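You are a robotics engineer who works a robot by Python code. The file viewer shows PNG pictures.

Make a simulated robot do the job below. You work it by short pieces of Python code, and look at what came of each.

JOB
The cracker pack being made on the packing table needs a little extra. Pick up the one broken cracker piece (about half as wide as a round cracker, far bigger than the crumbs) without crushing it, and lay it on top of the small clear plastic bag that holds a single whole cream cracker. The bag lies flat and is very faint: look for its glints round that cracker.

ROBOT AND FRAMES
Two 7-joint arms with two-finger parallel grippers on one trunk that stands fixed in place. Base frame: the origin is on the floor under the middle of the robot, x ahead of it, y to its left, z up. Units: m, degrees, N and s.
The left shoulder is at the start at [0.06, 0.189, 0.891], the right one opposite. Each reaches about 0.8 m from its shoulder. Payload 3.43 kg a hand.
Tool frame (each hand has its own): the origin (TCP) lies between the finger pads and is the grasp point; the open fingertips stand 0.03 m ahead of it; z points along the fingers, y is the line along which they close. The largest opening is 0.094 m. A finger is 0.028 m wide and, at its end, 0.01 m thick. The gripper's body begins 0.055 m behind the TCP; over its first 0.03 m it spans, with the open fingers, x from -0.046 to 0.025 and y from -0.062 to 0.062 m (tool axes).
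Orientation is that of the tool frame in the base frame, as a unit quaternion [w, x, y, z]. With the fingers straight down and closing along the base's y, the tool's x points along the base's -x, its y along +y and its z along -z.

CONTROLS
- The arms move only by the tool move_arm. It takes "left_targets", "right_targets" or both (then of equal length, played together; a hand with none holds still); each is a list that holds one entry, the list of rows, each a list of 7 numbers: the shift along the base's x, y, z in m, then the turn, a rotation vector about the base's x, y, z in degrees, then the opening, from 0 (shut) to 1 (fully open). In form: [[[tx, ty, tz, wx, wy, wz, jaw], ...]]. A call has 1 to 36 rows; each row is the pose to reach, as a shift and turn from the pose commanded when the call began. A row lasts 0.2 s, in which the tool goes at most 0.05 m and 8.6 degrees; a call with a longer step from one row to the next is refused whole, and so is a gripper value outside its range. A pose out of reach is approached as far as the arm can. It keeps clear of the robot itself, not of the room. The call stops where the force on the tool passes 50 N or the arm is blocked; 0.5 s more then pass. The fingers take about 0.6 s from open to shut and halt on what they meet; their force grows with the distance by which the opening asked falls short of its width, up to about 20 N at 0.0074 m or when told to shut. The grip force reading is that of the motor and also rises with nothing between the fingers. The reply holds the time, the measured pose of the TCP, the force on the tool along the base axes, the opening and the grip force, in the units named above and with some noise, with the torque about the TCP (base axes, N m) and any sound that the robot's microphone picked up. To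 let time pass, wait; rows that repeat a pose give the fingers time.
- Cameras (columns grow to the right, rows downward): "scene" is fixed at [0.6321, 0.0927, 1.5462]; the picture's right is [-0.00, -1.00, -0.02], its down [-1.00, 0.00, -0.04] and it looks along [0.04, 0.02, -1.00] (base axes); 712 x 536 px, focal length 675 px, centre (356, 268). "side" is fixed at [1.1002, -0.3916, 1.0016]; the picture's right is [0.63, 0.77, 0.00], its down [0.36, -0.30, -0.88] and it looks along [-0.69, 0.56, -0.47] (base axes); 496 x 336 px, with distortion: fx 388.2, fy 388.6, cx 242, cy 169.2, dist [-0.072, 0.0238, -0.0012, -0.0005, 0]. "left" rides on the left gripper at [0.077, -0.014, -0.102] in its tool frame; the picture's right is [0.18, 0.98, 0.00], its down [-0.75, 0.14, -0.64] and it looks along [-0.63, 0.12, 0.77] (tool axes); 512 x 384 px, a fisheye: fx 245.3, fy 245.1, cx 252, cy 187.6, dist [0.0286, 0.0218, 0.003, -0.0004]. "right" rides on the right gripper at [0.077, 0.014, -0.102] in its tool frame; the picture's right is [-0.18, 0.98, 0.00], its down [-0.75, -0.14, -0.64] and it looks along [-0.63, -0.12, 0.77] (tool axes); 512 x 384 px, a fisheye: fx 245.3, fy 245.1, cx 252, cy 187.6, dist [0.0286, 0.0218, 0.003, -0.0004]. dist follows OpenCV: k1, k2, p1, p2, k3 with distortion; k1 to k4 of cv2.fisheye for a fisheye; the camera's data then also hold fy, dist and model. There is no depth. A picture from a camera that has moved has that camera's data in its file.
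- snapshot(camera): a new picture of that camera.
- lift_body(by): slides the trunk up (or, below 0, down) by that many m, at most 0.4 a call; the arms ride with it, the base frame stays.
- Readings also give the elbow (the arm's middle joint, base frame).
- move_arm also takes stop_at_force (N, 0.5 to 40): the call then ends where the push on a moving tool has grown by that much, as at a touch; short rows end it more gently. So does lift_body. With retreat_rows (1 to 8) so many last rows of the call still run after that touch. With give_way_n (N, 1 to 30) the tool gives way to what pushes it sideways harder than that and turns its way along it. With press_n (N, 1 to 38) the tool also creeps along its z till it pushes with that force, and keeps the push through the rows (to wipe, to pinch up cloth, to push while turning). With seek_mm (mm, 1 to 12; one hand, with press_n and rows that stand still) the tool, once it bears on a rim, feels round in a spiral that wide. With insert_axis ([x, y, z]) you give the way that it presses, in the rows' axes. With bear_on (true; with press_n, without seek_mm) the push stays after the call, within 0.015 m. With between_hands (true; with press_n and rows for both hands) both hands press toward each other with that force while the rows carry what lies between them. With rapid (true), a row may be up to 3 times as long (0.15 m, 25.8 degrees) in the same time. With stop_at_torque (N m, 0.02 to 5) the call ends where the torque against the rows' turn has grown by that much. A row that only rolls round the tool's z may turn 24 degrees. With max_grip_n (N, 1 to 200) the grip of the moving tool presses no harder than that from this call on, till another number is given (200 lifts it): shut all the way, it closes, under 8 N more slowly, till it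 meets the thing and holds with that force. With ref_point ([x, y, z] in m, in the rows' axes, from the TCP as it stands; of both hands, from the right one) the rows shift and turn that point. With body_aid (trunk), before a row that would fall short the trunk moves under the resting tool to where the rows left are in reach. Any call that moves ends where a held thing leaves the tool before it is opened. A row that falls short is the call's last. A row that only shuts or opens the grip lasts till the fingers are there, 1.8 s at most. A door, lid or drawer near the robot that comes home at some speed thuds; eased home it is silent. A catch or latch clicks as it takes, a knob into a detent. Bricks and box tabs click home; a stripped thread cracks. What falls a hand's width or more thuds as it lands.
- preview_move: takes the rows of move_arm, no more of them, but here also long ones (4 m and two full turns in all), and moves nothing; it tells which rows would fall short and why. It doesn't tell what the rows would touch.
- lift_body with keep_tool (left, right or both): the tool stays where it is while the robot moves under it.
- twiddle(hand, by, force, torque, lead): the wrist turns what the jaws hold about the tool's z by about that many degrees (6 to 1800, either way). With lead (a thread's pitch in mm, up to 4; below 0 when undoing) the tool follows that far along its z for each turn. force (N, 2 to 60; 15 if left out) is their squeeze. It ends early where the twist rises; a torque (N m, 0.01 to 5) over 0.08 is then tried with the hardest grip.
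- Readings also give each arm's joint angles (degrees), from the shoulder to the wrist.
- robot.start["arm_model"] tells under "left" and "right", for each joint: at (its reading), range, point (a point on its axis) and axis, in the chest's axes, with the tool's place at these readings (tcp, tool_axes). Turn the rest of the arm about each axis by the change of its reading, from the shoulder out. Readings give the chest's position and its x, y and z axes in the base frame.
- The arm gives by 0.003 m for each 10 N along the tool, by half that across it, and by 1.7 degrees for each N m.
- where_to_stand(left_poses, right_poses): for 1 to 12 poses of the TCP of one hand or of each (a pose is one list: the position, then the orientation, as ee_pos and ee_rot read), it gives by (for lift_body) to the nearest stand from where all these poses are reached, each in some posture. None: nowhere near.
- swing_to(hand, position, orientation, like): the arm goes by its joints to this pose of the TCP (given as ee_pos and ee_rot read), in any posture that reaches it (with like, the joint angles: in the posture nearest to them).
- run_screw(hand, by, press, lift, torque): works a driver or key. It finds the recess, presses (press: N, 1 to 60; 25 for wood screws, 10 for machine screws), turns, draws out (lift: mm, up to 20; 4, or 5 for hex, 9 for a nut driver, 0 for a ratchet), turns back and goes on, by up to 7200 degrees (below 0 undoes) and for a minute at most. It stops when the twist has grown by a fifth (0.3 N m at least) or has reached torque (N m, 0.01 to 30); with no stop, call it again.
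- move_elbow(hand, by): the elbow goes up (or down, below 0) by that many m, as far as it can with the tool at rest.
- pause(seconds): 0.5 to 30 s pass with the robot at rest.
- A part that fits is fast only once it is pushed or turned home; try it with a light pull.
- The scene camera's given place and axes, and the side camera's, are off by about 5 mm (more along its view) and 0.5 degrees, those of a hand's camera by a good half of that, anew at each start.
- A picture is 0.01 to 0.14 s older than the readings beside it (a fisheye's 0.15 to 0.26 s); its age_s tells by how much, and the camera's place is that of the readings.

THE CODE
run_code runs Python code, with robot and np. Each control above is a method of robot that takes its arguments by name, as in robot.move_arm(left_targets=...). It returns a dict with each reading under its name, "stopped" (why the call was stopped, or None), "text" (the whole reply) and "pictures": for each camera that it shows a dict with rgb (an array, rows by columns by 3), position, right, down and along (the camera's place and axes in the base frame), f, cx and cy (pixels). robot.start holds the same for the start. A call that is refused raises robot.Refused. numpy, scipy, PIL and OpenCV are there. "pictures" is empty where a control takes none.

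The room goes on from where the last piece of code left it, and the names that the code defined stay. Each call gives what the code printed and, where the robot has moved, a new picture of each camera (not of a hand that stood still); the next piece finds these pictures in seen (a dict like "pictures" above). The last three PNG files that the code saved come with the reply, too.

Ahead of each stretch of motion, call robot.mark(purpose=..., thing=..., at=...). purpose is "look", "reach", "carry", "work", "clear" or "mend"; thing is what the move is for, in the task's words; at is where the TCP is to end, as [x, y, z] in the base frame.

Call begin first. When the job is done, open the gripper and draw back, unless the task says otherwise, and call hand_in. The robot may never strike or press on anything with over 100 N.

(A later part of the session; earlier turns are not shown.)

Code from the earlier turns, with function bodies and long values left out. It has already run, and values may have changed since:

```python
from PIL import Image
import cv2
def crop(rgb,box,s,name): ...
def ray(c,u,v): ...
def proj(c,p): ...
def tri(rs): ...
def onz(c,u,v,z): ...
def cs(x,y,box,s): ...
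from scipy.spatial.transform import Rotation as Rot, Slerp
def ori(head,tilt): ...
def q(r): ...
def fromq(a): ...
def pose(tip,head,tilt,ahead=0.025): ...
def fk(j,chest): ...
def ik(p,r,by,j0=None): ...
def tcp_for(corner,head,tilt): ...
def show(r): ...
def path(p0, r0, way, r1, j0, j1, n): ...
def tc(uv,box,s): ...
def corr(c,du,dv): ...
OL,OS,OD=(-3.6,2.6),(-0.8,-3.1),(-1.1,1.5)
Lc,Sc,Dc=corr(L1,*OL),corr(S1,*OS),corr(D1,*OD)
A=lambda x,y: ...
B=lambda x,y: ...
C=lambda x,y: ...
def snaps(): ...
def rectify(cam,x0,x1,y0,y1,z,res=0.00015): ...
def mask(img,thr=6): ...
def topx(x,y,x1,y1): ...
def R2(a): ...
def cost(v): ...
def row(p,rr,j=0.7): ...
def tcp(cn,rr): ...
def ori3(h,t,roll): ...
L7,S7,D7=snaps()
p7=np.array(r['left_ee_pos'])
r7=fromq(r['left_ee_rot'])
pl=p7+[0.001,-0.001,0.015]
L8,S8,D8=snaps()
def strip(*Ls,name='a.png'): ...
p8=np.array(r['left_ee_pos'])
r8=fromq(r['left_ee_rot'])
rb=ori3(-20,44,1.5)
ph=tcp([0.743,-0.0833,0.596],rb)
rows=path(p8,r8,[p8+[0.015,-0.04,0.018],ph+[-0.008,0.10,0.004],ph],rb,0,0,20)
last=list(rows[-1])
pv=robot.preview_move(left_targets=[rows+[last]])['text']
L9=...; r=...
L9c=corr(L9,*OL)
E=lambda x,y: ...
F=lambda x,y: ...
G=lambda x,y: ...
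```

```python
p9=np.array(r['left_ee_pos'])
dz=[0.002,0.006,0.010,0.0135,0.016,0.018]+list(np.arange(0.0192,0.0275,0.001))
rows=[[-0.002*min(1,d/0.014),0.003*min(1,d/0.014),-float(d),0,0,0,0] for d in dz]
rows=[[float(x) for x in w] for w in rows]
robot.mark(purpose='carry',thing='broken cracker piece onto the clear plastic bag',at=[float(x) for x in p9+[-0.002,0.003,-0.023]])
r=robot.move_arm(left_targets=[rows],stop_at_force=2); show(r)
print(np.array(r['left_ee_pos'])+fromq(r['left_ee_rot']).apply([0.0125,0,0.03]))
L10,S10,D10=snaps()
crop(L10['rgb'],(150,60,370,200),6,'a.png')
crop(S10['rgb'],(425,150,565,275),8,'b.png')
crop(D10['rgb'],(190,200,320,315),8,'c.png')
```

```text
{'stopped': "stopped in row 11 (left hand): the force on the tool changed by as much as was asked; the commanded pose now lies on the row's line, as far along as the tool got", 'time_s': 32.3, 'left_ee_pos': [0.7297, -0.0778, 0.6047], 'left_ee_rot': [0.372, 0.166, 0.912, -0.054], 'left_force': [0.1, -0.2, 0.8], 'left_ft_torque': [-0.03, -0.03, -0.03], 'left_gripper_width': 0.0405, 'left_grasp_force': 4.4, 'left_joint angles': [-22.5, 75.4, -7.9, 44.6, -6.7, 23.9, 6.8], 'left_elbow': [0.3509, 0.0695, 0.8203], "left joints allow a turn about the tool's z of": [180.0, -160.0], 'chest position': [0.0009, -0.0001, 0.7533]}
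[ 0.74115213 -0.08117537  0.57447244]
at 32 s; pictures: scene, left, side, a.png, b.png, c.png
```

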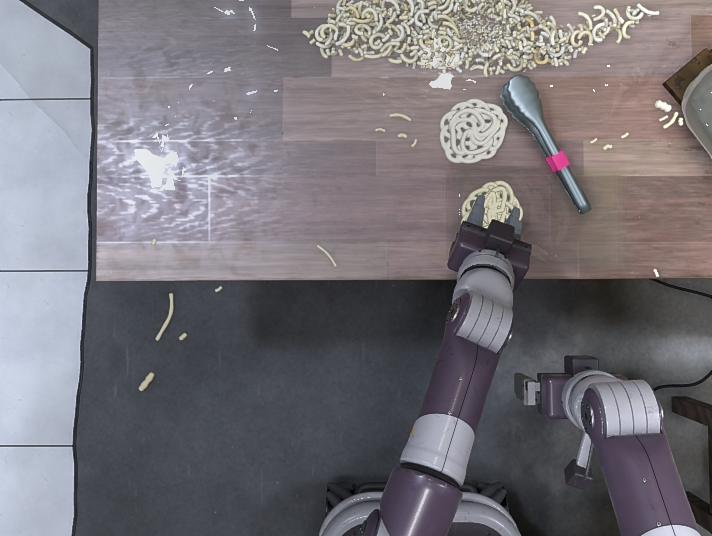

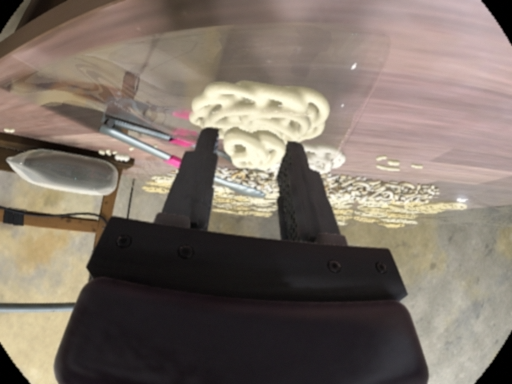

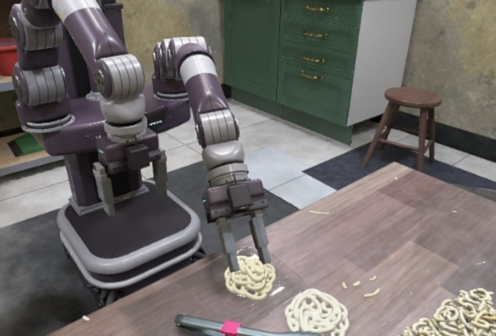

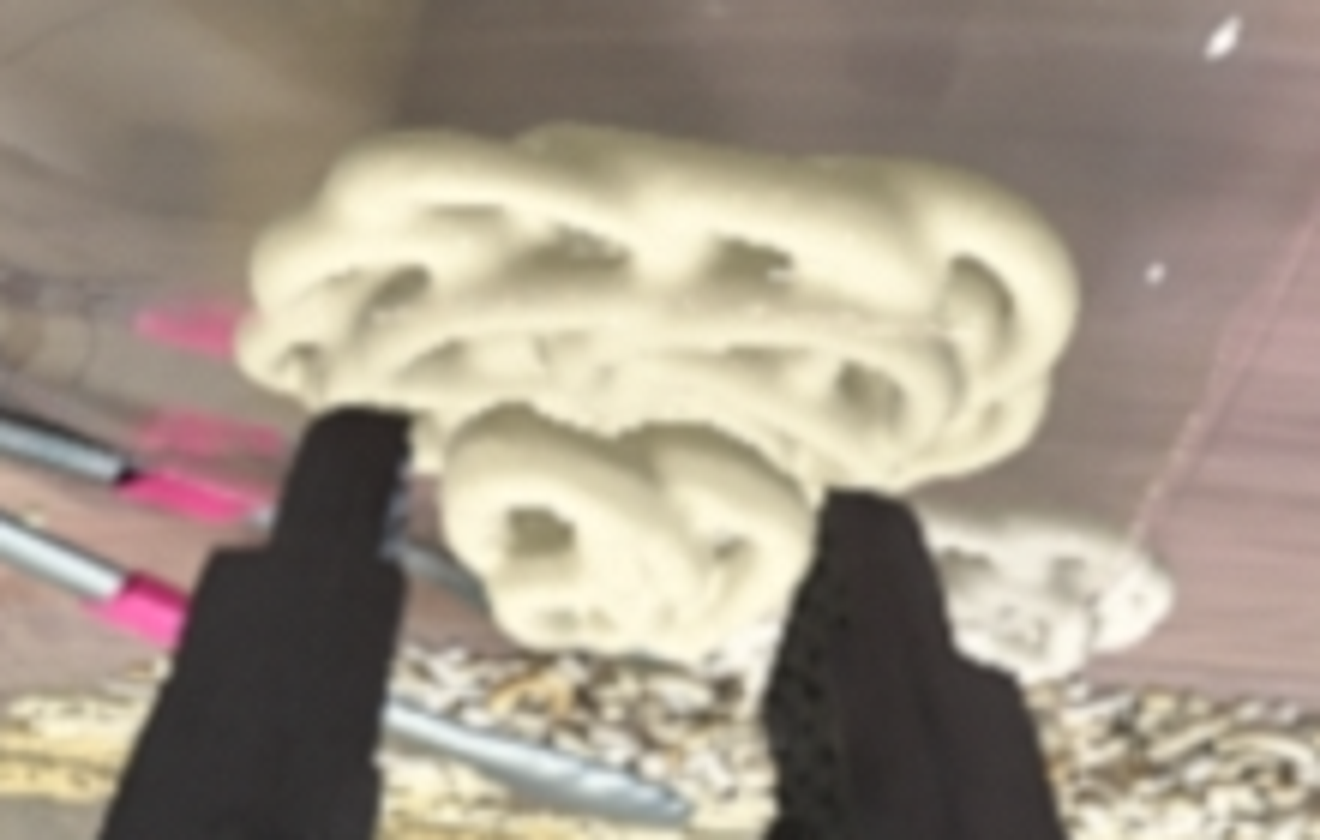

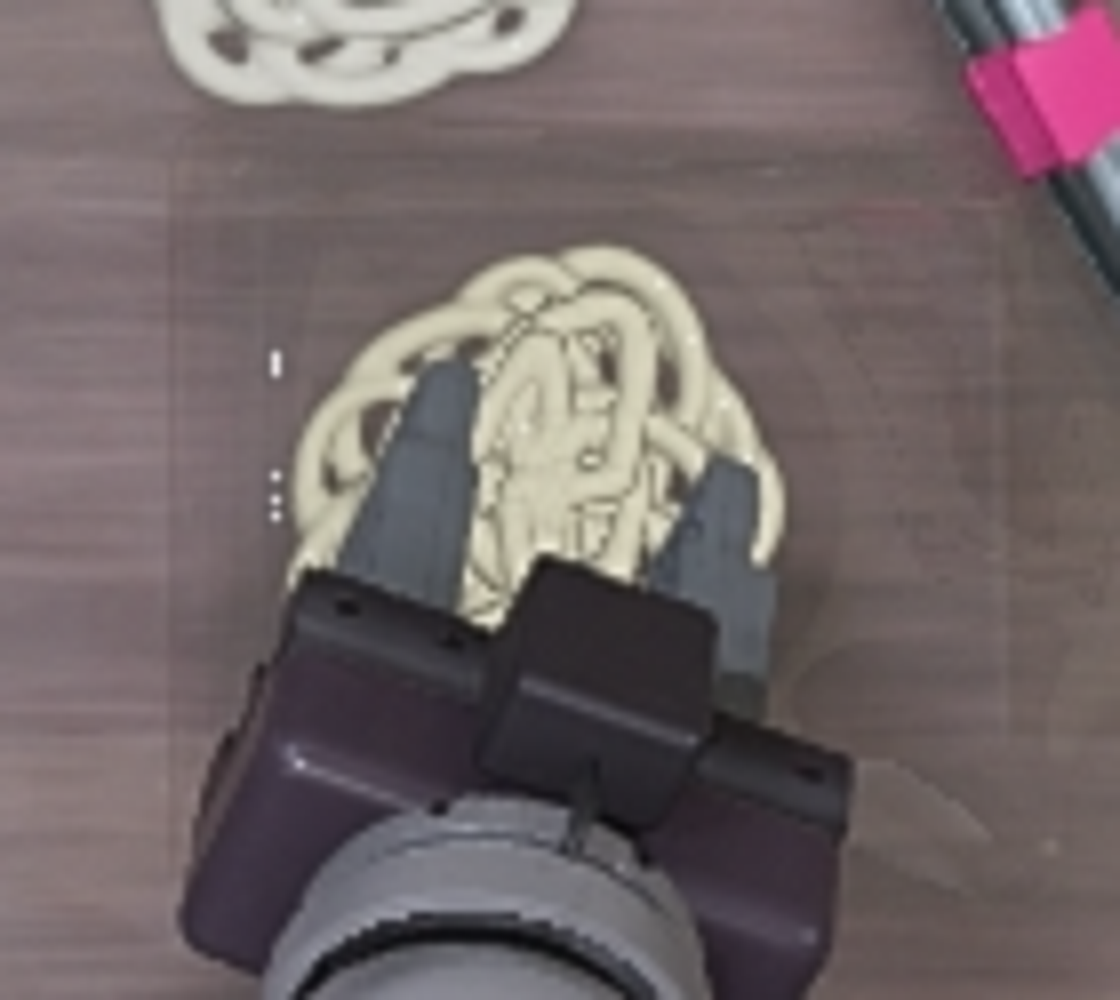

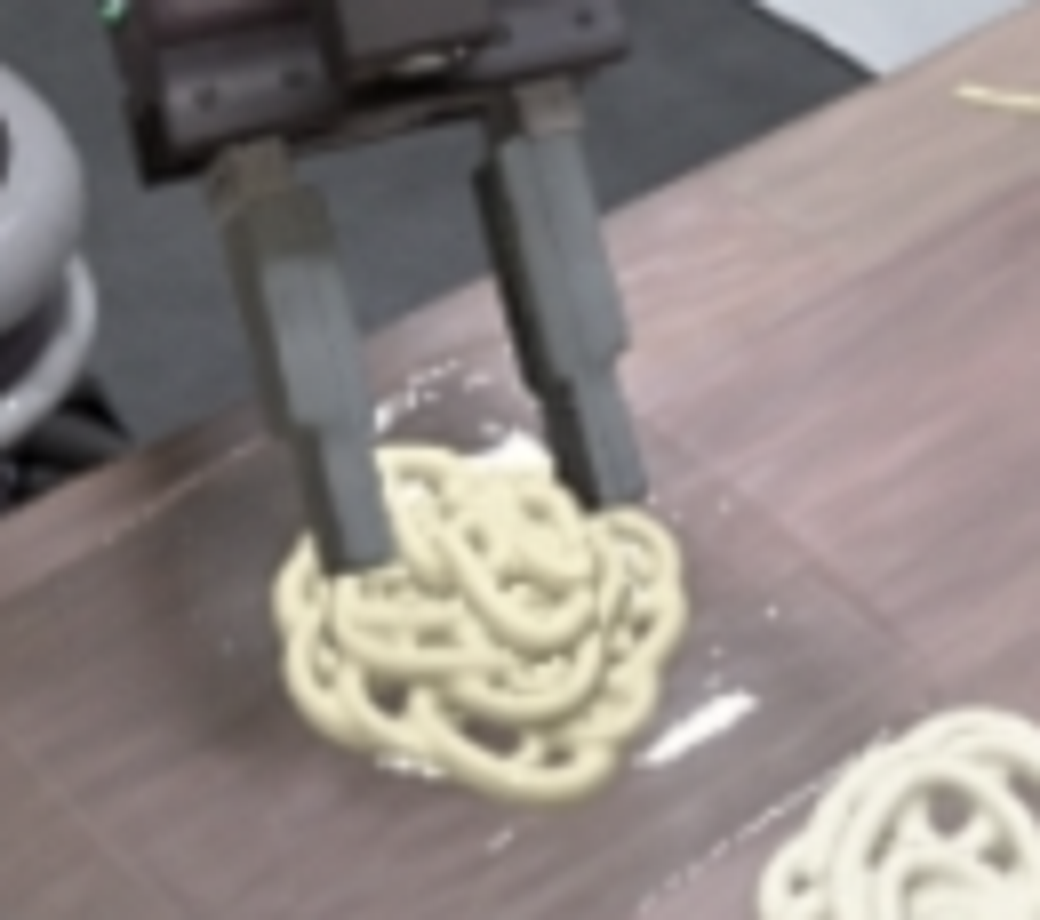

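```python
p10=np.array(r['left_ee_pos']); r10=fromq(r['left_ee_rot'])
pe=p10+[-0.10,0.04,0.09]
robot.mark(purpose='clear',thing='broken cracker piece',at=[float(x) for x in pe])
r=robot.move_arm(left_targets=[[[0,0,0.001,0,0,0,0.52],[0,0,0.0015,0,0,0,0.62],[0,0,0.002,0,0,0,0.68]]]); show(r)
if r['left_gripper_width']>0.055:
    p11=np.array(r['left_ee_pos'])
    r=robot.move_arm(left_targets=[path(p11,r10,[p11+[-0.008,0.003,0.05],pe],r10,0.68,1,9)]); show(r)
L11,S11,D11=snaps()
crop(L11['rgb'],(170,30,350,150),7,'a.png')
crop(S11['rgb'],(425,150,565,275),8,'b.png')
crop(D11['rgb'],(190,200,320,315),8,'c.png')
```

```text
{'stopped': None, 'time_s': 33.2, 'left_ee_pos': [0.7309, -0.0786, 0.607], 'left_ee_rot': [0.371, 0.166, 0.912, -0.055], 'left_force': [0.7, -0.3, 0.6], 'left_ft_torque': [0.04, -0.01, 0.01], 'left_gripper_width': 0.0643, 'left_grasp_force': 0.0, 'left_joint angles': [-22.4, 75.7, -8.2, 43.9, -6.2, 24.6, 6.4], 'left_elbow': [0.3491, 0.0679, 0.8199], "left joints allow a turn about the tool's z of": [180.0, -160.0], 'chest position': [0.0009, -0.0001, 0.7533]}
{'stopped': None, 'time_s': 35.5, 'left_ee_pos': [0.6286, -0.0367, 0.6947], 'left_ee_rot': [0.372, 0.166, 0.912, -0.053], 'left_force': [-0.4, 0.3, -0.2], 'left_ft_torque': [-0.01, 0.01, -0.01], 'left_gripper_width': 0.0933, 'left_grasp_force': 0.0, 'left_joint angles': [-22.6, 39.1, 1.7, 85.4, -15.7, 10.1, 16.2], 'left_elbow': [0.27, 0.105, 0.9736], "left joints allow a turn about the tool's z of": [190.0, -160.0], 'chest position': [0.0008, -0.0001, 0.7533]}
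at 35 s; pictures: scene, left, side, a.png, b.png, c.png
```

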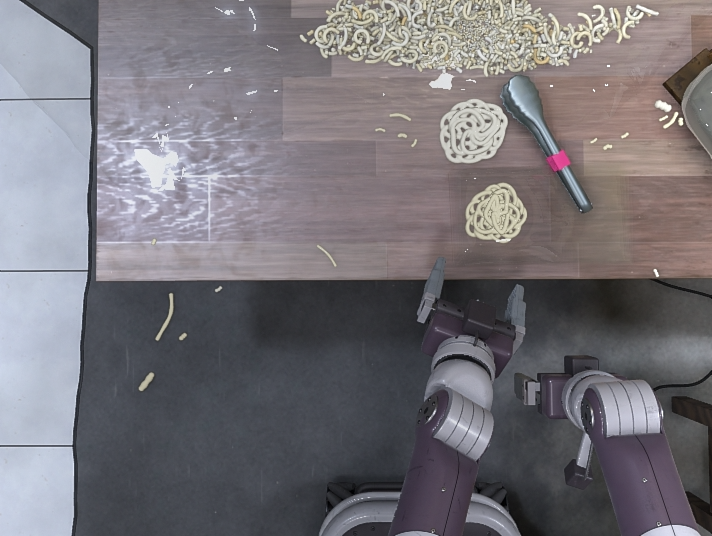

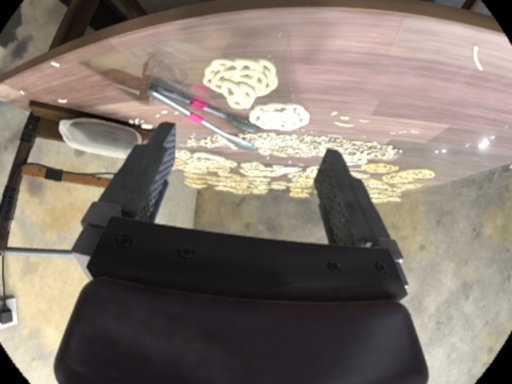

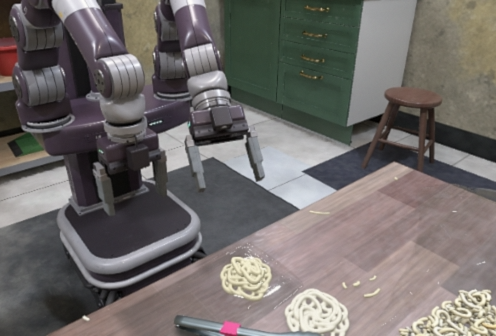

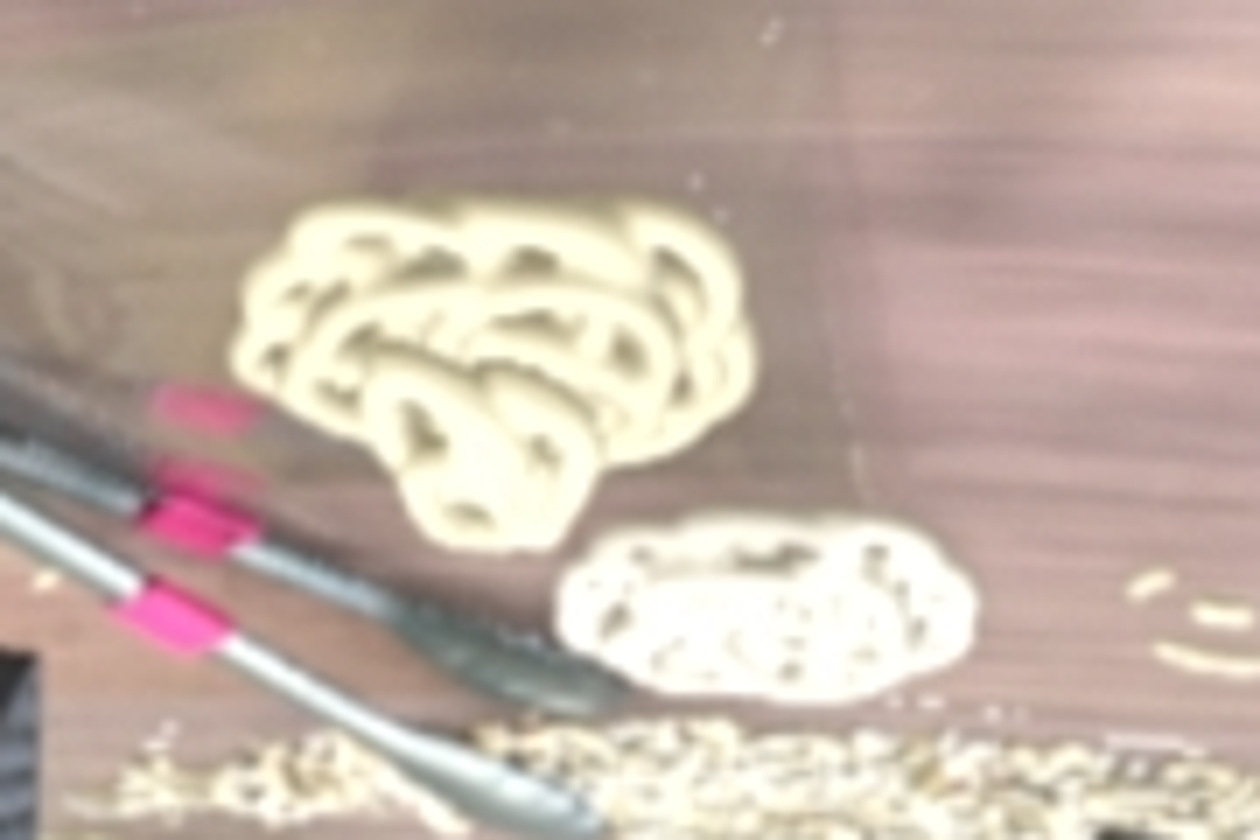

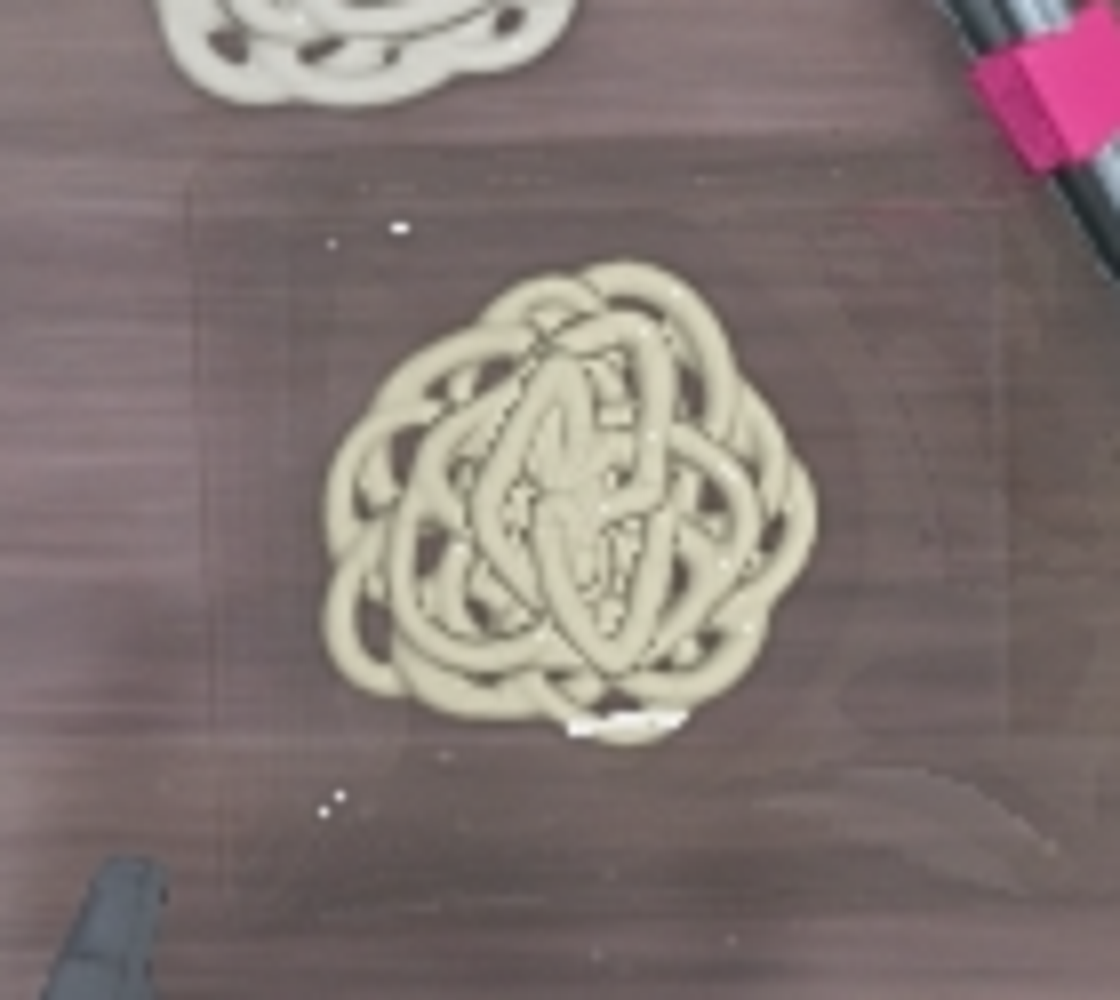

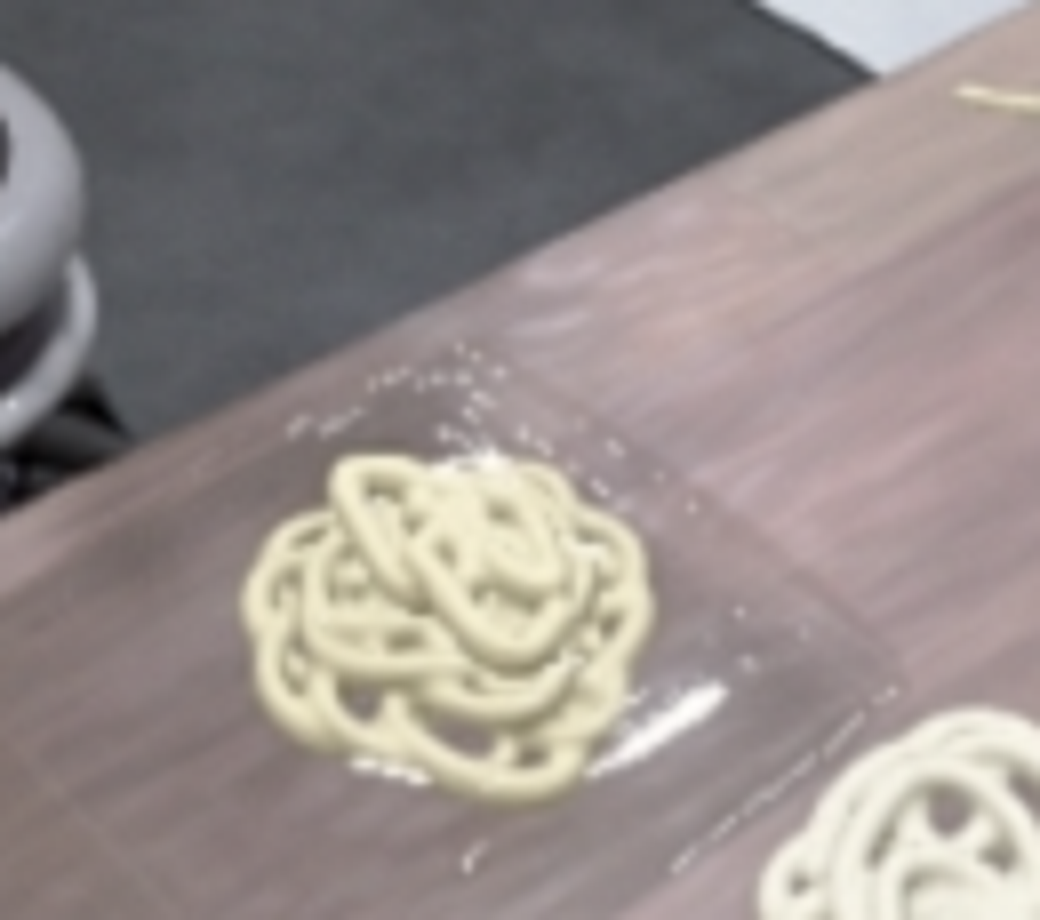

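Request:
hand_in()

```text
Handed in.
```

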